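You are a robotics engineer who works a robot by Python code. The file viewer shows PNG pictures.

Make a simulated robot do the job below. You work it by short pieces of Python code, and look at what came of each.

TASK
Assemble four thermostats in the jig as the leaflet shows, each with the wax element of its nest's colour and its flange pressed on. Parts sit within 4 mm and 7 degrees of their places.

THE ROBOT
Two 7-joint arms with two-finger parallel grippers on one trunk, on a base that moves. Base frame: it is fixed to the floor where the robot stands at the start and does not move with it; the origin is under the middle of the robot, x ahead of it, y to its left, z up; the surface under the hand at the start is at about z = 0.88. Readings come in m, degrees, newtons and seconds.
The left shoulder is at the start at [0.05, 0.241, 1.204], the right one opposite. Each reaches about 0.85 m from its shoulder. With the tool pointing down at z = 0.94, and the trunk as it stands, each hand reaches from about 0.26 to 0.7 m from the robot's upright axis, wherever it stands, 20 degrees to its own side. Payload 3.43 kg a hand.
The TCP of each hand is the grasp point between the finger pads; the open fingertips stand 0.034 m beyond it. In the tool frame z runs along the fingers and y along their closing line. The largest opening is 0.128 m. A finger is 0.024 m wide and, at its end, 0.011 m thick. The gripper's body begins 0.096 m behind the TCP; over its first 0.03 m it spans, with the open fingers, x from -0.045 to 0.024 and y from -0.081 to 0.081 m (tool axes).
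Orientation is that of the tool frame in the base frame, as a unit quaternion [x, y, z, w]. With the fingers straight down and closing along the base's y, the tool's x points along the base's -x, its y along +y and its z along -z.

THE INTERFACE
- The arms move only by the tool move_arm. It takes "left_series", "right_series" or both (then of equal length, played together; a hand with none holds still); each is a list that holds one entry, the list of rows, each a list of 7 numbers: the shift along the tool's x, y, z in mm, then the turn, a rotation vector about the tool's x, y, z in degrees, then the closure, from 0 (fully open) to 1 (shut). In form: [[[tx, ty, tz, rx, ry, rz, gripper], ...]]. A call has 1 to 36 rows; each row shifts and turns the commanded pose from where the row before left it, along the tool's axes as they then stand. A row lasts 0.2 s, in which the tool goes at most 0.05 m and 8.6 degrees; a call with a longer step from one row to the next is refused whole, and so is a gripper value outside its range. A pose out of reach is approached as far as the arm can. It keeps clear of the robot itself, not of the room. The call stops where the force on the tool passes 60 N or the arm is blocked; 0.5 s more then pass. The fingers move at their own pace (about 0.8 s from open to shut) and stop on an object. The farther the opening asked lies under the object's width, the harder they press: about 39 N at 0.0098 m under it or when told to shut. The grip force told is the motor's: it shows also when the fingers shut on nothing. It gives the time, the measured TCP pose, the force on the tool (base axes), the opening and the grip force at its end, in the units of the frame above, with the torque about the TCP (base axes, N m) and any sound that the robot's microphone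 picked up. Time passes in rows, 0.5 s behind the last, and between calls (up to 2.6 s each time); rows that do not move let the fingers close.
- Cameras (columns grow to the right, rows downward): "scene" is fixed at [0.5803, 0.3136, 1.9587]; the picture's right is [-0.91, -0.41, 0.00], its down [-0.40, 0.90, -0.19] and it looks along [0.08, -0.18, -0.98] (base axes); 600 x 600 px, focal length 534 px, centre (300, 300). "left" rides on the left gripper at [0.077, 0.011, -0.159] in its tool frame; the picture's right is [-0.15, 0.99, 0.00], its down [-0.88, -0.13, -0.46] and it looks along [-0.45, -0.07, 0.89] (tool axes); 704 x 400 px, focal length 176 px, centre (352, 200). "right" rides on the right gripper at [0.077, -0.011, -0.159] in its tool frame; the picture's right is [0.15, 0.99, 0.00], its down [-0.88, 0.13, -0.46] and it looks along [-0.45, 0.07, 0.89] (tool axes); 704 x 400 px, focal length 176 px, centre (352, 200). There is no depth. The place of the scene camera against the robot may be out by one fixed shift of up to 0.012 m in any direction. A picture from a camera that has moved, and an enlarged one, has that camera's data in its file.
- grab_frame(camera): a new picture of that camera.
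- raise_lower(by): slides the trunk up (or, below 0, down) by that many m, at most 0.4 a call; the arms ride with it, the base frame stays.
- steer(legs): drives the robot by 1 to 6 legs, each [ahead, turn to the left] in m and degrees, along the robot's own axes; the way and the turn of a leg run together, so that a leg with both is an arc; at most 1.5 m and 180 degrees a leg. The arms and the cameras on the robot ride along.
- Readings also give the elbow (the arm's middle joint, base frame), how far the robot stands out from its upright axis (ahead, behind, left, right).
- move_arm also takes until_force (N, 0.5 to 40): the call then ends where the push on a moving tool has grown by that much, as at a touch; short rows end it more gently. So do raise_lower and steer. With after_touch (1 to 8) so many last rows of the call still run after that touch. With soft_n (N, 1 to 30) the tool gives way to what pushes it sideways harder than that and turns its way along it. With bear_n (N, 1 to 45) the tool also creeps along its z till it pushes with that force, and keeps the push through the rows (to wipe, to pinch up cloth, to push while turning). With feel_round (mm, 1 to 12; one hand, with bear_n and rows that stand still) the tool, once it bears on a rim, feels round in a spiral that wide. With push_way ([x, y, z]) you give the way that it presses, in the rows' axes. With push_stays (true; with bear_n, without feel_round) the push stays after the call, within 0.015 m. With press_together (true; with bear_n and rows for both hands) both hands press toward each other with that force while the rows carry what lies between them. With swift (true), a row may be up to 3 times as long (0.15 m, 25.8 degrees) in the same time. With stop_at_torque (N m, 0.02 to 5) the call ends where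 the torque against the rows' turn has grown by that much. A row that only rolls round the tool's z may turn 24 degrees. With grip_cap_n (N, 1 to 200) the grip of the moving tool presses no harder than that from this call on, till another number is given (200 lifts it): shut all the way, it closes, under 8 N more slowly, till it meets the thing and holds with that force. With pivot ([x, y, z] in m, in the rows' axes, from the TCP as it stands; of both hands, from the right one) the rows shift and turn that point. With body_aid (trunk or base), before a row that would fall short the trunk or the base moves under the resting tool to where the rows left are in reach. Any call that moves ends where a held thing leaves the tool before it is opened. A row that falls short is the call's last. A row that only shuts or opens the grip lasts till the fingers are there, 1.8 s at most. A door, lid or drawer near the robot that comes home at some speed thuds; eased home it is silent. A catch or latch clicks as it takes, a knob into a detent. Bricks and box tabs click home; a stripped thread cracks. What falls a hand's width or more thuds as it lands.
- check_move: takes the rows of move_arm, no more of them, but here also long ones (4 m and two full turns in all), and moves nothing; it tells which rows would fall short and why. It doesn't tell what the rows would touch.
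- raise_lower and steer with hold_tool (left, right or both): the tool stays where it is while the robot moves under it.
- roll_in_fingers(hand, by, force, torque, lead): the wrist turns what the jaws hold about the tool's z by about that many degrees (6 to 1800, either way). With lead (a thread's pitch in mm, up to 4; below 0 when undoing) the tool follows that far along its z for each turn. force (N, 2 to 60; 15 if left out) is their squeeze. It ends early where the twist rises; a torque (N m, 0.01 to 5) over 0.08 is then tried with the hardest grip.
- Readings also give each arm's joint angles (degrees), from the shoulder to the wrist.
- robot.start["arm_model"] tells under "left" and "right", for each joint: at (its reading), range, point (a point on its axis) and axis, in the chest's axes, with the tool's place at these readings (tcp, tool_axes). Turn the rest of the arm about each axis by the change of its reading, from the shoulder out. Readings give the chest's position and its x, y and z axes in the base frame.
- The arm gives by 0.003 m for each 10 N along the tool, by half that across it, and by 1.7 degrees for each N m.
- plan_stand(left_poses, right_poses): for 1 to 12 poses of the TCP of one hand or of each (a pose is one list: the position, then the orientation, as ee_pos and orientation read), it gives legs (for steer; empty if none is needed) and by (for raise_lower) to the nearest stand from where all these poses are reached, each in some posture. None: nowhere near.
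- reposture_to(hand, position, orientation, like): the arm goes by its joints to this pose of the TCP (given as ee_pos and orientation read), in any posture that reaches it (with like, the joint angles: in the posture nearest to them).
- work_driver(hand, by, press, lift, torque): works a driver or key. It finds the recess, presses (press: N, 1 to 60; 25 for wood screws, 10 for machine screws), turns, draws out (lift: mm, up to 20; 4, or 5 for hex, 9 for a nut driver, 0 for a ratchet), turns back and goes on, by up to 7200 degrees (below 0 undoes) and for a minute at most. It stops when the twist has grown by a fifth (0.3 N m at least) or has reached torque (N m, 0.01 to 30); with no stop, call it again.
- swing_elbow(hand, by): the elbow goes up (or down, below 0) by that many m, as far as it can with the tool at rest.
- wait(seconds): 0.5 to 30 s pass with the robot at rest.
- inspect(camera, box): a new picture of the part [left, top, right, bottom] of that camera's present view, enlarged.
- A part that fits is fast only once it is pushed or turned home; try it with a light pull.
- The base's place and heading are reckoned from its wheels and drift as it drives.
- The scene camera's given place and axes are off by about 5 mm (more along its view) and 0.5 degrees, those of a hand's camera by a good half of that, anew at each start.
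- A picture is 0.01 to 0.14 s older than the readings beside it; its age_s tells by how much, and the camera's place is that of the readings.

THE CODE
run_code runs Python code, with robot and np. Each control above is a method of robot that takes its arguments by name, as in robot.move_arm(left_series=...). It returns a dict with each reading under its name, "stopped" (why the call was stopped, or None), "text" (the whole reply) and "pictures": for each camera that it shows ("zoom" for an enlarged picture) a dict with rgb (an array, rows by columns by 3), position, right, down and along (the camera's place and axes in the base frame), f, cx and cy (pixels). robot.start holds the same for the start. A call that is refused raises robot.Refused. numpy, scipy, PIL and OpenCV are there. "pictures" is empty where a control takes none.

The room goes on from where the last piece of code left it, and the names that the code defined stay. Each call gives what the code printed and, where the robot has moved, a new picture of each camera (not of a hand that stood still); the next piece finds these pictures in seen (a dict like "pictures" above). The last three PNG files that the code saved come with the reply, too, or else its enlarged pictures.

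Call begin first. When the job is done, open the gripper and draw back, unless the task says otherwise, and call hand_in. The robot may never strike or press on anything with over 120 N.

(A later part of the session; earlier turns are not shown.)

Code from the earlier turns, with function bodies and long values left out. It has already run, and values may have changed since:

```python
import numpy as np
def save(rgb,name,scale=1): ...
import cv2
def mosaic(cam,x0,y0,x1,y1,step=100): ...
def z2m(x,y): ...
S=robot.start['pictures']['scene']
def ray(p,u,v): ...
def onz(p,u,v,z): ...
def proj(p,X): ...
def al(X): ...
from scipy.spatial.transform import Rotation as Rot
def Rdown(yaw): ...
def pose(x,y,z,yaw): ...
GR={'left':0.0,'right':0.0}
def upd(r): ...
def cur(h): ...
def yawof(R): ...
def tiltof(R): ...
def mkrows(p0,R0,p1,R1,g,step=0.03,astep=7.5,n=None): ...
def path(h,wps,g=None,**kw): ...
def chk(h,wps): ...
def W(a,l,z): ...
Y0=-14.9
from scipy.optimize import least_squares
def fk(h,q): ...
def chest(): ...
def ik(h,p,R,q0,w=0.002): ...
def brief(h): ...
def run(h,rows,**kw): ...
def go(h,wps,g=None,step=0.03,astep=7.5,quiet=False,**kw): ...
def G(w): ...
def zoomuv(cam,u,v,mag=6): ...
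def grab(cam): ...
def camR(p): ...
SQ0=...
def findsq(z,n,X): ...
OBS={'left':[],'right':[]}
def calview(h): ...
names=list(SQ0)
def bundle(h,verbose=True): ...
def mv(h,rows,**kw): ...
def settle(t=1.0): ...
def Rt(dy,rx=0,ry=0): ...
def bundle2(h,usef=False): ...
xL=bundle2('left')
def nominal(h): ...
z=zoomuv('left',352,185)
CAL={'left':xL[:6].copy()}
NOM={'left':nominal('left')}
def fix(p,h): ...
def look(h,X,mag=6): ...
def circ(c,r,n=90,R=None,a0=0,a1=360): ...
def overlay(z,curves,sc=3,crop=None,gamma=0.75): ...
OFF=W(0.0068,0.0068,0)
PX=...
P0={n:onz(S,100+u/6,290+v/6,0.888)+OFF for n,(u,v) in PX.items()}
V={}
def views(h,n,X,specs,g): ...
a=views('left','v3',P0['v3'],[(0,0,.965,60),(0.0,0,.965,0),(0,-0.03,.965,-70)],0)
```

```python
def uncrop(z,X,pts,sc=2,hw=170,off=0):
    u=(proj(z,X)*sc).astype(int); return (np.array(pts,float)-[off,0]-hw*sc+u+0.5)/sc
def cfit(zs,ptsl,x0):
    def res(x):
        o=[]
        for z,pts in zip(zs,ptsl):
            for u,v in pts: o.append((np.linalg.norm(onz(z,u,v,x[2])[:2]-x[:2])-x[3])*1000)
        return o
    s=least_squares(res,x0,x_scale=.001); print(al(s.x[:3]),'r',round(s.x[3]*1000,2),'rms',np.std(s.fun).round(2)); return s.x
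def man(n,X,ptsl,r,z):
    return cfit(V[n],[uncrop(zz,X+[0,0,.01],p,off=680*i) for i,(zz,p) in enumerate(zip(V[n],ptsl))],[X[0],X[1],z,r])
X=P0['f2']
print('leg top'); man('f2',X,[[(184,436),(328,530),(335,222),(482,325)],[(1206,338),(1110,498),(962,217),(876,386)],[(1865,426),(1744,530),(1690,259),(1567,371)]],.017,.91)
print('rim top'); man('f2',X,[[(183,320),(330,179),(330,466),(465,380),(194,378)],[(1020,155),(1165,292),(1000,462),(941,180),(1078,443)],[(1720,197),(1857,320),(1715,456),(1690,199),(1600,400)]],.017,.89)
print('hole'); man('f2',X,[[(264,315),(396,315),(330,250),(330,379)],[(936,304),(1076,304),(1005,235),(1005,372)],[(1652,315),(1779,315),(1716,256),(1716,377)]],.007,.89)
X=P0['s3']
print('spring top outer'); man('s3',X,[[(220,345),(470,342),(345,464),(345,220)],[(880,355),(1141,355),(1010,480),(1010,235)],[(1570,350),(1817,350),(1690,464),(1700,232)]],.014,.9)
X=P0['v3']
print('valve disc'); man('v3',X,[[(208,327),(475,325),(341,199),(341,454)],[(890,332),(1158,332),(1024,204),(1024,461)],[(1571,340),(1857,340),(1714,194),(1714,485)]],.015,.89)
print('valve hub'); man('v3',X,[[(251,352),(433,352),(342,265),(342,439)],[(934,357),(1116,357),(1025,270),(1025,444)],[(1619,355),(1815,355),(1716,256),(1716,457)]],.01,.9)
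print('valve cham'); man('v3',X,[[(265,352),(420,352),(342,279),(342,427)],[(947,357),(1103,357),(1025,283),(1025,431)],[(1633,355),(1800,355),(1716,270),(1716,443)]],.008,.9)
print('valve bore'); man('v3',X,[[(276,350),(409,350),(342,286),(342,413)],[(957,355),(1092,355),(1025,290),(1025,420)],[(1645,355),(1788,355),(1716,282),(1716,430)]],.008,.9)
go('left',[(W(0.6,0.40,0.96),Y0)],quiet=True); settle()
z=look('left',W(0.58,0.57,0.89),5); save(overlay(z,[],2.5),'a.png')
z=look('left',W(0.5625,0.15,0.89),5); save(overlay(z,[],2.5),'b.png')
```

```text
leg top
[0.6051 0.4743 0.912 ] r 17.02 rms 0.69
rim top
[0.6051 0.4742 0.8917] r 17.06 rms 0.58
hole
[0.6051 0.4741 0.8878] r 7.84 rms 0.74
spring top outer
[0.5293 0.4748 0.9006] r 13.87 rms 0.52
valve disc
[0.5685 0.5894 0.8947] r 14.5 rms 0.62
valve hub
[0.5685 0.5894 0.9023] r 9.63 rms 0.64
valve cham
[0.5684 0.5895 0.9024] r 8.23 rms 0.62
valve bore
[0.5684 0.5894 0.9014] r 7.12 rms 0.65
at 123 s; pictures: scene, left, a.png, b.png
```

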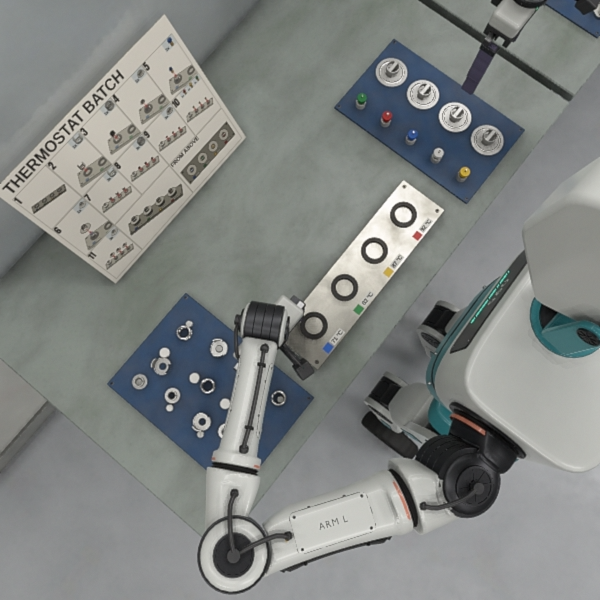

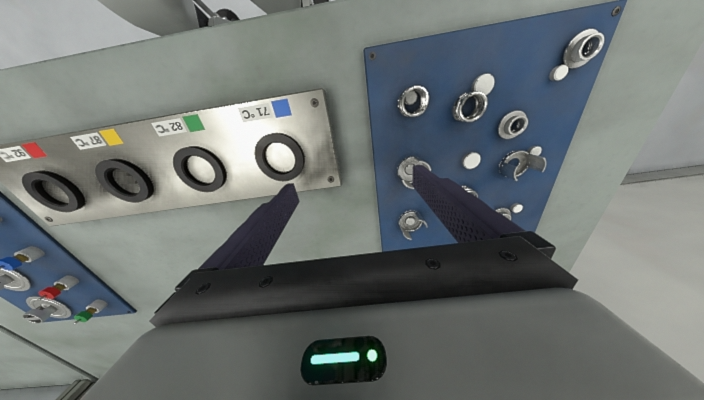

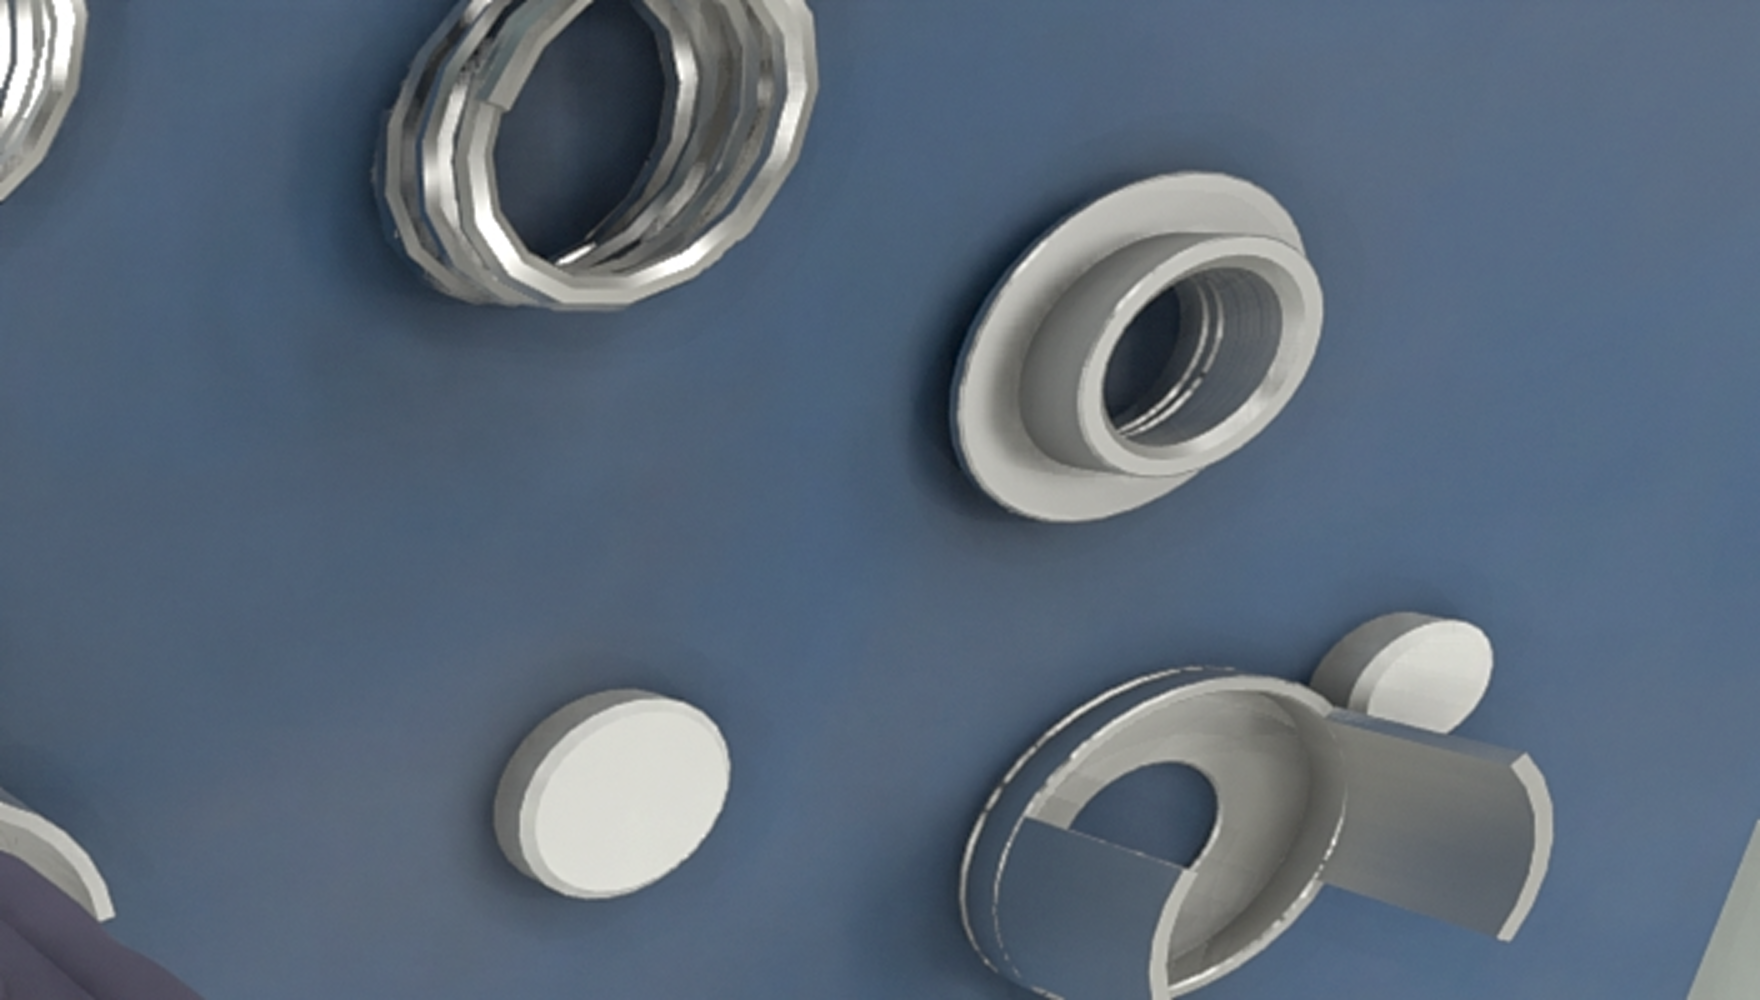

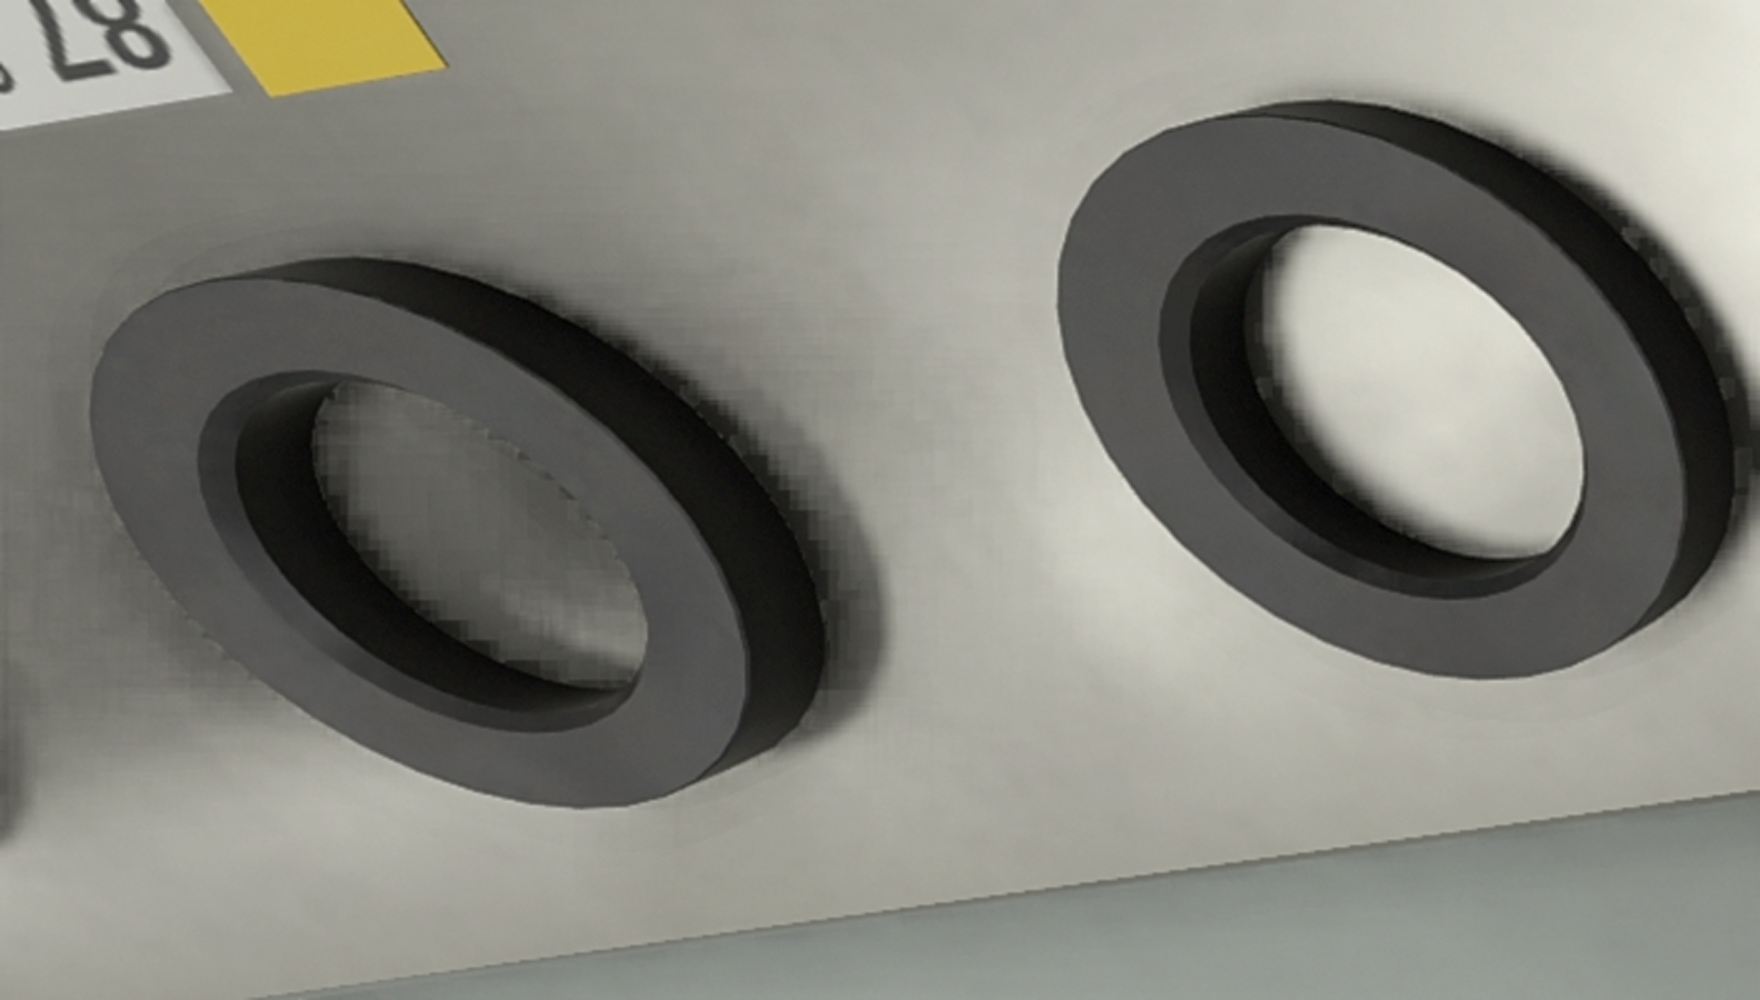

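```python
from scipy.ndimage import map_coordinates,gaussian_filter
from scipy.optimize import minimize
def arc(r,h,a0=0,a1=360,dens=2.0):
    n=max(4,int(r*np.radians(a1-a0)*dens/2)); t=np.radians(a0+(np.arange(n)+.5)*(a1-a0)/n)
    return np.stack([r*np.cos(t),r*np.sin(t),h+0*t],1)/1000,np.stack([-np.sin(t),np.cos(t),0*t],1)
def seg(p,q,n=6):
    p=np.array(p,float);q=np.array(q,float);t=(np.arange(n)+.5)/n
    return (p+np.outer(t,q-p))/1000,np.tile((q-p)/np.linalg.norm(q-p),(n,1))
def cat(l): return np.vstack([a for a,b in l]),np.vstack([b for a,b in l])
def pol(r,a,h): return [r*np.cos(np.radians(a)),r*np.sin(np.radians(a)),h]
def grads(z,sig):
    k=('g',sig)
    if k not in z:
        I=np.sqrt(z['rgb'].astype(float)+8)*16
        z[k]=([gaussian_filter(I[...,c],sig,order=(0,1)) for c in range(3)],[gaussian_filter(I[...,c],sig,order=(1,0)) for c in range(3)])
        z[k]=np.stack(z[k][0]+z[k][1],-1).astype(np.float32)
    return z[k]
def samp(Gd,u):
    x=np.clip(u[...,0]-.5,0,Gd.shape[1]-1.001);y=np.clip(u[...,1]-.5,0,Gd.shape[0]-1.001)
    x0=x.astype(int);y0=y.astype(int);fx=(x-x0)[...,None];fy=(y-y0)[...,None]
    return Gd[y0,x0]*(1-fx)*(1-fy)+Gd[y0,x0+1]*fx*(1-fy)+Gd[y0+1,x0]*(1-fx)*fy+Gd[y0+1,x0+1]*fx*fy
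def escore(z,P,T,sig=1.0,cap=10.):
    u=proj(z,P);t=proj(z,P+T*1e-4)-u;t/=np.linalg.norm(t,axis=-1,keepdims=True)+1e-9
    g=samp(grads(z,sig),u)
    gn=np.sqrt(((g[...,:3]*t[...,1:2]-g[...,3:]*t[...,0:1])**2).mean(-1))
    gt=np.sqrt(((g[...,:3]*t[...,0:1]+g[...,3:]*t[...,1:2])**2).mean(-1))
    return np.log1p(np.maximum(gn-gt,0)/(cap/sig/2)).mean(-1)
def place(model,c,R): return R.apply(model[0])+c,R.apply(model[1])
def Rz(a): return Rot.from_euler('z',a,degrees=True)
def fitpose(z,model,c,yaw=0,rng=3,yrng=0,freez=False,Rb=None,zr=0,tilt=False):
    # c,yaw in the frame Rb (default base); grid then polish
    Rb=Rb or Rot.identity(); c=np.array(c,float)
    st=0.4; g=np.arange(-rng,rng+1e-6,st)/1000; D=Rb.apply(np.array([[a,b,0] for a in g for b in g])); best=(-1,)
    for y in (np.arange(-yrng,yrng+.1,3) if yrng else [0]):
      for dz in (np.arange(-zr,zr+.01,1.) if zr else [0]):
        P,T=place(model,c+Rb.apply([0,0,dz/1000]),Rb*Rz(yaw+y)); s=escore(z,P[None]+D[:,None],np.broadcast_to(T,(len(D),)+T.shape),1.5); i=s.argmax()
        if s[i]>best[0]: best=(s[i],D[i]+Rb.apply([0,0,dz/1000]),y)
    c=c+best[1]; yaw=yaw+best[2]
    vd=c-z['position']; vd/=np.linalg.norm(vd)
    def un(x): return c+Rb.apply([x[0]/1000,x[1]/1000,0])+vd*(x[2]/300 if freez else 0),Rb*(Rot.from_rotvec([x[4]*3,x[5]*3,0],degrees=True) if tilt else Rot.identity())*Rz(yaw+(x[3]*3 if yrng else 0))
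    idx=[0,1]+([2] if freez else [])+([3] if yrng else [])+([4,5] if tilt else [])
    def full(y): x=np.zeros(6);x[idx]=y;return x
    y=np.zeros(len(idx))
    for sig in (1.5,0.9):
        y=minimize(lambda y:-escore(z,*place(model,*un(full(y))),sig),y,method='Nelder-Mead',options=dict(initial_simplex=np.vstack([y,y+0.2*np.eye(len(y))]),xatol=.01,fatol=1e-4)).x
    x=full(y); cc,R=un(x)
    return dict(c=cc,R=R,yaw=yaw+x[3]*3,tilt=x[4:]*3,s=float(escore(z,*place(model,cc,R),0.9)),P=place(model,cc,R)[0])
def fitshape(zs,mk,x0,c0s,yaw=0):
    # shape parameters shared; xy offset (mm) per view
    x0=np.array(x0,float);n=len(x0);y=np.r_[x0,np.zeros(2*len(zs))]
    def cs(y): return [c+np.r_[y[n+2*i:n+2*i+2]/1000,0] for i,c in enumerate(c0s)]
    def f(y,sig): m=mk(*y[:n]); return -sum(escore(z,*place(m,c,Rz(yaw)),sig) for z,c in zip(zs,cs(y)))
    for sig in (2.5,1.5,.9): y=minimize(f,y,args=(sig,),method='BFGS',options=dict(eps=.02,maxiter=60)).x
    return y[:n],cs(y),-f(y,.9)/len(zs)
zo=look('left',W(0.58,0.57,0.89),5); zn=look('left',W(0.5625,0.17,0.89),5)
zb=look('left',W(0.5625,0.3195,0.9),6)
# nest: origin at ring top
def mknest(ro,ri,rb,hc,h): return cat([arc(ro,0),arc(ri,0),arc(rb,-hc),arc(rb,-h)])
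c=[fitpose(zz,mknest(27.5,19,17.5,1.5,8),W(a,l,0.904),rng=4)['c'] for zz,a,l in ((zn,.561,.219),(zn,.5595,.119),(zb,.5625,.3195))]
x,c,s=fitshape([zn,zn,zb],mknest,[27.5,19,17.5,1.5,8],c); print(x,[al(k) for k in c],s)
save(overlay(zn,[place(mknest(*x),k,Rz(0))[0] for k in c[:2]],2.5),'a.png')
def mkvalve(rd,rh,rc,rb,hh,hc): return cat([arc(rd,0),arc(rh,hh),arc(rc,hh),arc(rb,hh-hc)])
zs=V['v3']+[zo]
c=[fitpose(zz,mkvalve(14.5,9.6,8.2,7.1,8,1),W(.5685,.5894,0.8947),rng=3)['c'] for zz in zs]
xv,c,s=fitshape(zs,mkvalve,[14.5,9.6,8.2,7.1,8,1],c); print(xv,[al(k) for k in c],s)
def mkframe(ro=17,ri=15.5,al_=35,hl=24,hr=4,rh=7.75):
    l=[arc(rh,0)]
    for a in (0,180):
        l+=[arc(ro,hl,a-al_,a+al_,4),arc(ri,hl,a-al_,a+al_,4),arc(ro,hr,a+al_,a+180-al_),arc(ri,hr,a+al_,a+180-al_,1)]
        for s_ in (-1,1): l+=[seg(pol(ro,a+s_*al_,hl),pol(ri,a+s_*al_,hl),4),seg(pol(ri,a+s_*al_,hl),pol(ri,a+s_*al_,hr),6),seg(pol(ro,a+s_*al_,hl),pol(ro,a+s_*al_,hr),6)]
    return cat(l)
fs=[fitpose(zz,mkframe(),W(.6051,.4742,.8878),yaw=Y0-40,yrng=90,rng=2) for zz in V['f2']]
print([(al(f['c']),f['yaw']-Y0,f['s']) for f in fs])
xf_,cf,s=fitshape(V['f2'],mkframe,[17,15.5,35,24,4,7.75],[f['c'] for f in fs],yaw=np.mean([f['yaw'] for f in fs])); print(xf_,s)
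f4=fitpose(zo,mkframe(*xf_),W(.6158,.6049,.8878),yaw=Y0,yrng=90,rng=3); print(al(f4['c']),f4['yaw']-Y0,f4['s'])
save(overlay(zo,[place(mkvalve(*xv),c[-1],Rz(0))[0],f4['P']],2.5),'b.png')
save(np.hstack([overlay(zz,[place(mkframe(*xf_),k,Rz(f['yaw']))[0]],2.5,(k,125)) for zz,f,k in zip(V['f2'],fs,cf)]),'c.png')
```

```text
[27.8522 19.0482 17.6341  1.5763  7.7759] [array([0.5598, 0.2194, 0.904 ]), array([0.5582, 0.1191, 0.904 ]), array([0.5615, 0.3197, 0.904 ])] 1.0994489480165073
[14.4886  9.5342  7.1616  7.1622  6.9318  0.2812] [array([0.5676, 0.5895, 0.8947]), array([0.5684, 0.5897, 0.8947]), array([0.5693, 0.5887, 0.8947]), array([0.5693, 0.5866, 0.8947])] 1.4976011016495405
[(array([0.6046, 0.4743, 0.8878]), np.float64(-45.29531155320498), 1.2459303279521918), (array([0.6044, 0.4741, 0.8878]), np.float64(-43.05998684449202), 1.2806759439665256), (array([0.6064, 0.4743, 0.8878]), np.float64(-43.13212365565088), 1.5022482585744308)]
[17.019  15.5973 33.9305 23.7032  4.3864  7.7436] 1.4066430650019635
[0.6189 0.6043 0.8878] -77.38662285544254 1.0816603787721208
at 123 s; pictures: a.png, b.png, c.png
```

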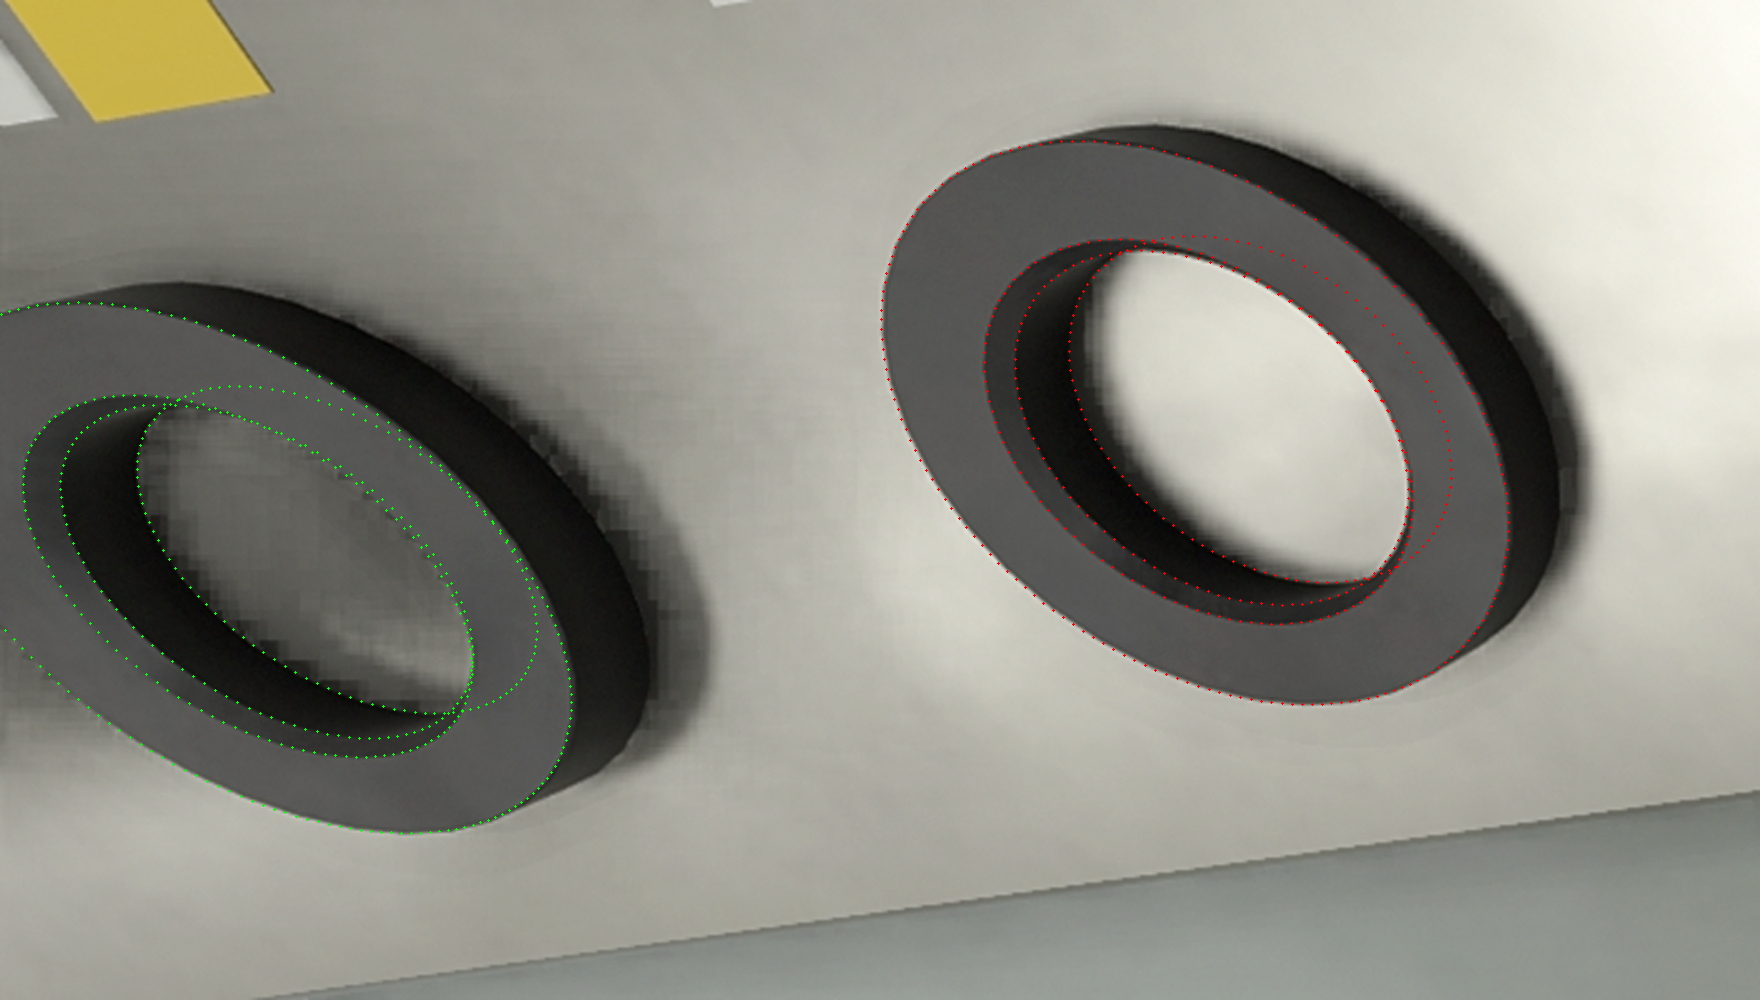

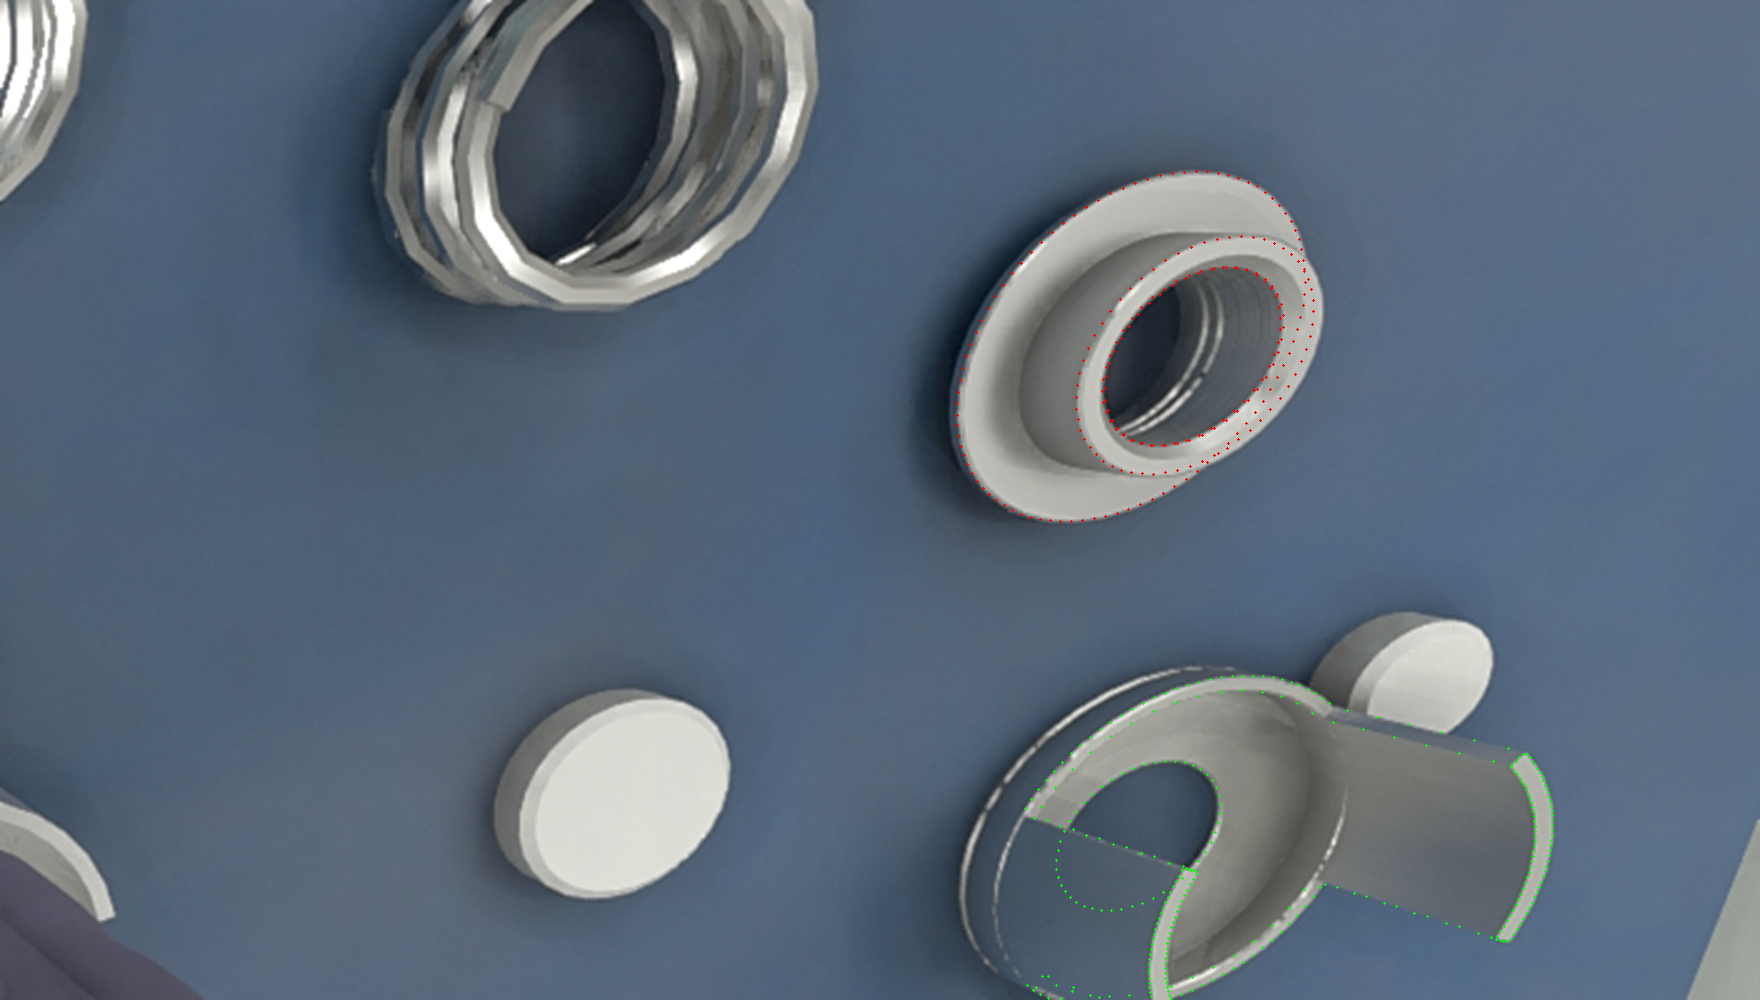

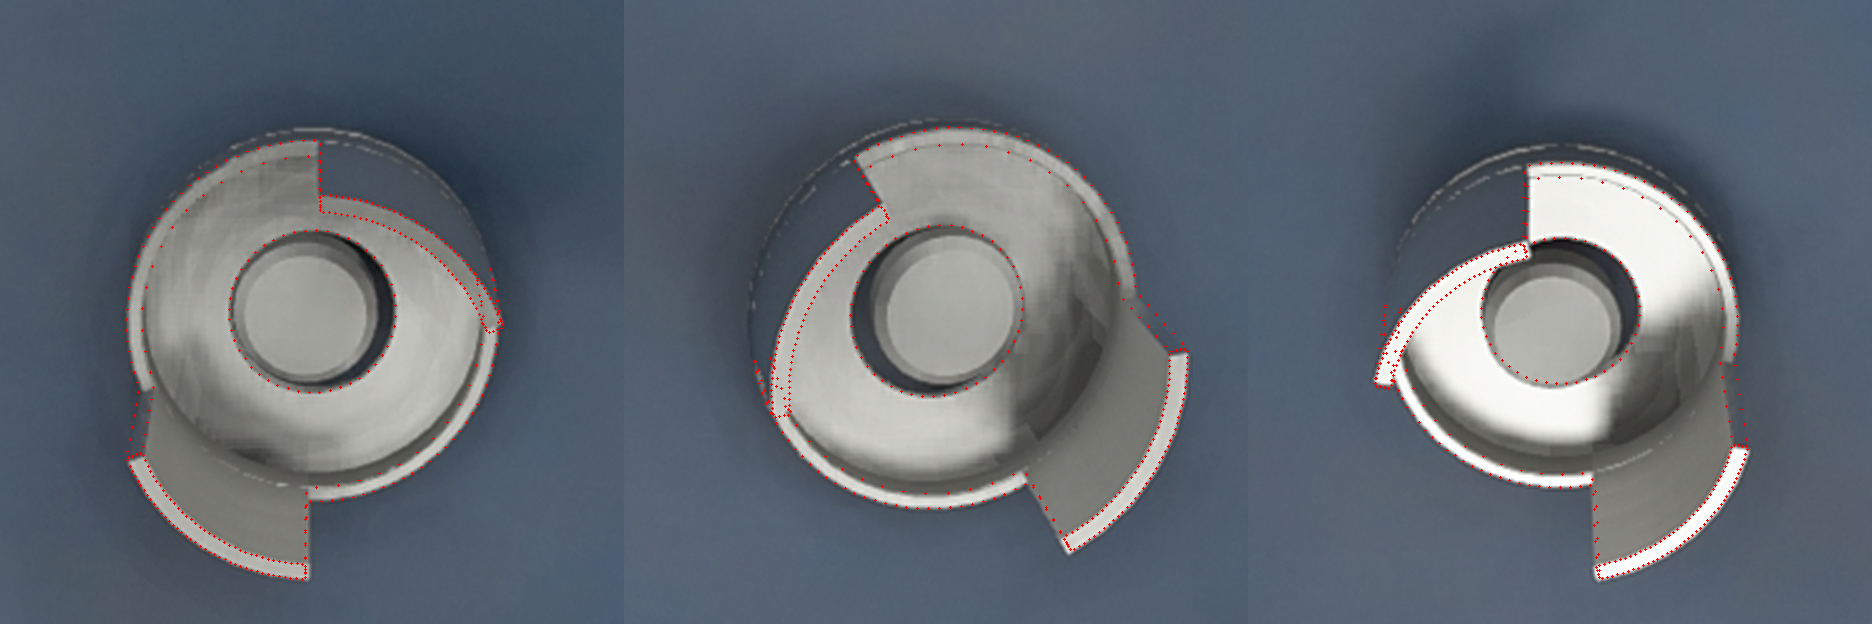

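```python
MF=mkframe(17,15.55,34,23.8,4.4,7.75)   # origin: top of the frame's floor
MN=mknest(27.8,19.05,17.6,1.5,7.8)       # origin: top of the ring
YJ=Y0-0.84
NEST={n:W(.5615-0.00147*i,.3196-0.1*i,0.904) for i,n in enumerate(['blue','green','yel','red'])}
def still(h,n=2,g=None,**kw): return run(h,[[0,0,0,0,0,0,GR[h] if g is None else g]]*n,**kw)
def intool(z,X): return z['toolR'].inv().apply(X-z['toolp'])*1000
def wrap(a,per=180): return (a+per/2)%per-per/2
def xy(X,z): return np.array([X[0],X[1],z])
def approach(h,model,X,tyaw,ztcp,g,pyaw=0,legs=False,hover=0.03,tol=0.6,name='a.png'):
    # line up over a part, come down round it, and report
    X=np.array(X,float); ims=[]
    p,R=cur(h); zs=max(p[2],0.99)
    go(h,[(xy(p,zs),R),(xy(X,zs),tyaw),(xy(X,ztcp+hover),tyaw)],g=g,quiet=True)
    first=True
    for zt in (ztcp+hover,ztcp+hover,ztcp,ztcp,ztcp):
        settle(0.8); z=look(h,X)
        f=fitpose(z,model,X,yaw=pyaw,rng=4 if first else 2,yrng=(15 if first else 6) if legs else 0); first=False
        X=f['c']; pyaw=f['yaw']
        if legs: tyaw=tyaw+wrap(pyaw-90-tyaw)
        e=(X-z['toolp'])[:2]*1000; ez=(z['toolp'][2]-zt)*1000; ey=wrap(yawof(z['toolR'])-tyaw,360)
        print('part',al(X),'yaw %.1f s %.2f'%(pyaw-Y0,f['s']),'err',e.round(2),'ez %.1f eyaw %.1f tilt %.2f'%(ez,ey,tiltof(z['toolR'])))
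        ims.append(overlay(z,[f['P']],2,(X,160)))
        if np.linalg.norm(e)<tol and abs(ez)<1.0 and abs(ey)<1:
            if zt==ztcp: break
            continue
        r=go(h,[(xy(X,zt),tyaw)],quiet=True,step=0.01,**({'until_force':5} if ez>5 else {}))
        if r['stopped']: break
    save(np.hstack([ims[0],ims[-1]]),name)
    return f
f=approach('left',MF,W(.6051,.4742,.8878),Y0+46,0.932,G(0.048),pyaw=Y0-44,legs=True)
print(brief('left'))
```

```text
part [0.6064 0.4742 0.8878] yaw -44.3 s 1.16 err [-0.04  0.8 ] ez 0.5 eyaw 0.5 tilt 0.33
part [0.6055 0.4744 0.8878] yaw -44.4 s 1.09 err [-1.27  1.44] ez 0.6 eyaw 0.0 tilt 0.28
part [0.605  0.4739 0.8878] yaw -44.3 s 1.12 err [-0.08  1.09] ez 30.3 eyaw 0.0 tilt 0.16
part [0.6042 0.4753 0.8878] yaw -44.2 s 1.13 err [0.96 1.26] ez 1.6 eyaw -0.1 tilt 0.24
part [0.6043 0.4749 0.8878] yaw -44.3 s 1.13 err [ 1.83 -0.6 ] ez -0.2 eyaw 0.0 tilt 0.25
left: al=[0.6048 0.475  0.9337] yaw=45.28 tilt=0.34 F=[0.5, -0.8, -0.7] T=[0.01, 0.02, 0.01] open=0.0478 gf=0.0 stop=None | left joints allow a turn about the tool's z of: [260.0, -70.0]
at 133 s; pictures: scene, left, a.png
```

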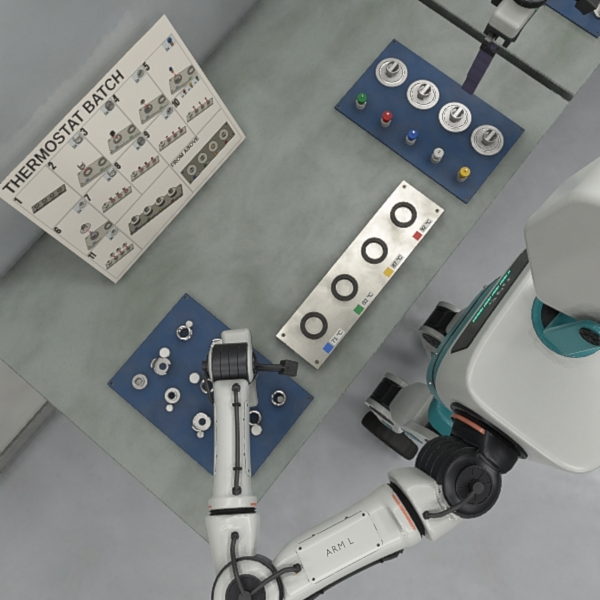

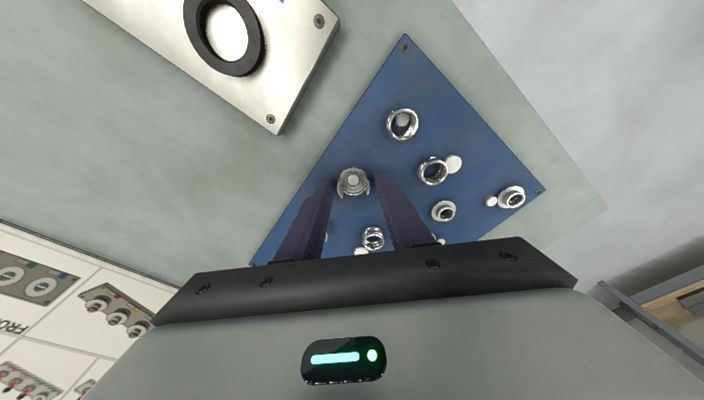

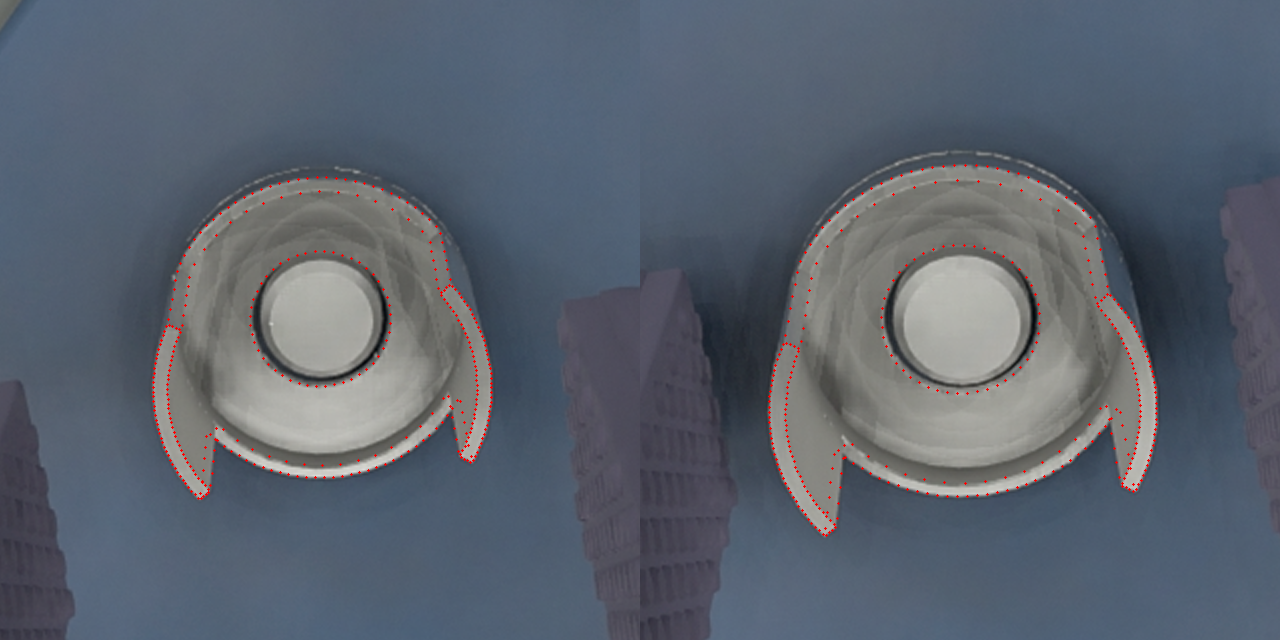

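```python
run('left',[[0,0,-10,0,0,0,GR['left']]]*2); settle()
X=f['c']; py=f['yaw']
def meas():
    z=look('left',X); ff=fitpose(z,MF,X,yaw=py,rng=2); return -intool(z,ff['c'])[:2]
print('start',meas())
for ax in (0,1):
  out=[]
  for d in [.5]*4+[-.5]*6+[1,1,-1,-1,1]:
    row=[0,0,0,0,0,0,GR['left']]; row[ax]=d
    run('left',[row]); a=meas(); settle(1.0); b=meas(); print(ax,d,a.round(2),b.round(2))
save(np.zeros((8,8,3)),'a.png')
```

```text
start [0.1268 0.8964]
0 0.5 [0.1  0.56] [ 0.26 -0.09]
0 0.5 [ 0.25 -0.09] [ 0.21 -0.09]
0 0.5 [ 0.23 -0.08] [ 0.23 -0.09]
0 0.5 [1.69 0.14] [1.34 0.17]
0 -0.5 [0.51 0.02] [ 0.13 -0.07]
0 -0.5 [ 0.11 -0.07] [ 0.09 -0.05]
0 -0.5 [-0.11  0.34] [-0.78  0.9 ]
0 -0.5 [-0.78  0.89] [-0.76  0.87]
0 -0.5 [-2.13 -0.38] [-1.87  0.33]
0 -0.5 [-1.87  0.32] [-1.84  0.29]
0 1 [-1.39 -0.02] [-0.71 -0.57]
0 1 [ 0.12 -0.44] [ 0.55 -0.32]
0 -1 [ 0.44 -0.21] [-0.35 -0.44]
0 -1 [-1.51 -0.61] [-1.75 -0.64]
0 1 [-1.77 -0.64] [-1.78 -0.63]
1 0.5 [-0.42  0.01] [-0.64  0.55]
1 0.5 [-0.6   0.53] [-0.59  0.54]
1 0.5 [-0.86  0.95] [-0.97  1.51]
1 0.5 [-1.06  1.89] [-1.22  2.51]
1 -0.5 [-1.08  2.14] [-0.94  1.53]
1 -0.5 [-0.97  1.53] [-0.97  1.55]
1 -0.5 [-1.19  1.1 ] [-1.06  0.52]
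1 -0.5 [-1.6   0.48] [-1.96  0.38]
1 -0.5 [-1.37 -0.57] [-0.79 -0.42]
1 -0.5 [-0.79 -0.42] [-0.8  -0.44]
1 1 [-0.8  -0.44] [-0.8  -0.44]
1 1 [-0.78  0.77] [-0.85  1.11]
1 -1 [-0.8  -0.14] [-0.51  0.23]
1 -1 [-0.54 -0.1 ] [-0.81 -0.85]
1 1 [-0.8 -0.4] [-0.9   0.14]
at 178 s; pictures: scene, left, a.png
```

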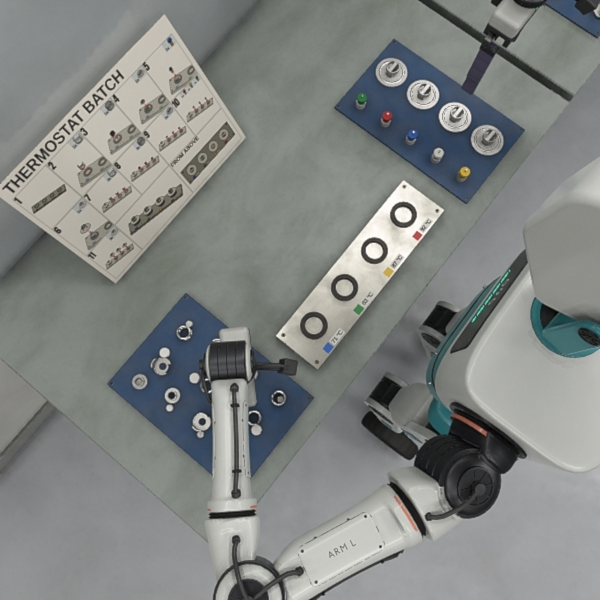

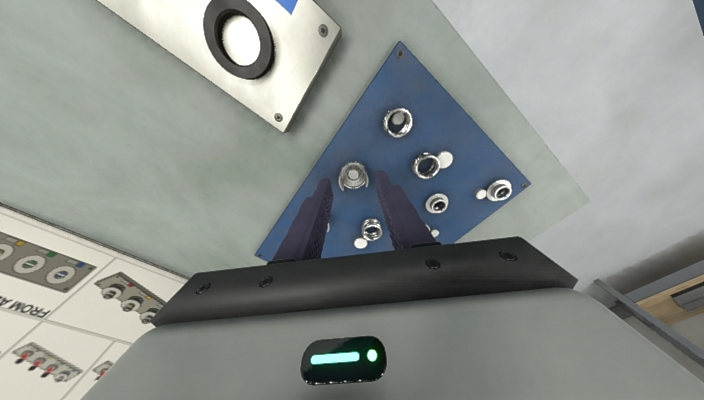

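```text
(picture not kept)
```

```python
def nudge(h,d,dyaw=0,step=0.01,g=None,**kw):
    p,R=cur(h); rows=mkrows(p,R,p+np.array(d),Rz(dyaw)*R,GR[h] if g is None else g,step=step)
    return run(h,rows,**kw)
def grip(h,cap=15):
    still(h,1,g=1.0,grip_cap_n=cap); r=still(h,4); print(brief(h)); return r
z=look('left',X); ff=fitpose(z,MF,X,yaw=py,rng=2); e=ff['c']-z['toolp']; print(e)
nudge('left',[e[0]*.6,e[1]*.6,0.932-z['toolp'][2]],until_force=5); settle(); print(meas(),brief('left'))
grip('left',15)
z=look('left',X); ff=fitpose(z,MF,X,yaw=py,rng=2,yrng=6); print(intool(z,ff['c']),ff['yaw']-yawof(z['toolR']),ff['s']); a=overlay(z,[ff['P']],2.5,(X,170))
hold0=intool(z,ff['c'])
nudge('left',[0,0,0.03],step=0.005); settle(); print(brief('left'))
FLIP=Rot.from_quat([0,1,0,0])
def inhand(h,model,hold,pyaw=0,legs=False,freez=True,tilt=False,rng=2,zr=0):
    p=fix(grab(h),h); X=p['toolp']+p['toolR'].apply(np.array(hold)/1000); z=fix(zoomuv(h,*proj(p,X)),h)
    f=fitpose(z,model,X,yaw=pyaw,rng=rng,yrng=6 if legs else 0,freez=freez,Rb=z['toolR']*FLIP,tilt=tilt,zr=zr)
    f['hold']=intool(z,f['c']); f['z']=z
    print('in hand',f['hold'].round(2),'yaw %.1f'%f['yaw'],'tilt',f['tilt'].round(1),'s %.2f'%f['s'])
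    return f
fh=inhand('left',MF,hold0,90,True,False); fh2=inhand('left',MF,hold0,90,True,True,True)
save(np.hstack([a,overlay(fh['z'],[fh['P']],2.5,(fh['c'],170))]),'a.png')
```

```text
[-0.0004 -0.0005 -0.0643]
[-0.5444  0.1874] left: al=[0.6048 0.4761 0.932 ] yaw=45.28 tilt=0.23 F=[0.8, -0.2, -0.2] T=[0.02, -0.01, 0.02] open=0.0478 gf=0.1 stop=None
left: al=[0.6048 0.4761 0.932 ] yaw=45.39 tilt=0.46 F=[0.0, 0.3, 0.1] T=[0.02, -0.03, -0.02] open=0.0328 gf=14.6 stop=None | left joints allow a turn about the tool's z of: [260.0, -70.0]
[ 0.6023 -0.5377 44.0769] -90.0674173453522 0.847062074662033
left: al=[0.6056 0.4759 0.9611] yaw=45.50 tilt=0.26 F=[-0.7, -0.1, 0.2] T=[0.01, 0.02, -0.03] open=0.0328 gf=14.8 stop=None
in hand [ 0.54 -0.56 44.08] yaw 89.8 tilt [0. 0.] s 0.76
in hand [ 0.65 -0.48 43.91] yaw 89.9 tilt [0.2 0.4] s 0.76
at 185 s; pictures: scene, left, a.png
```

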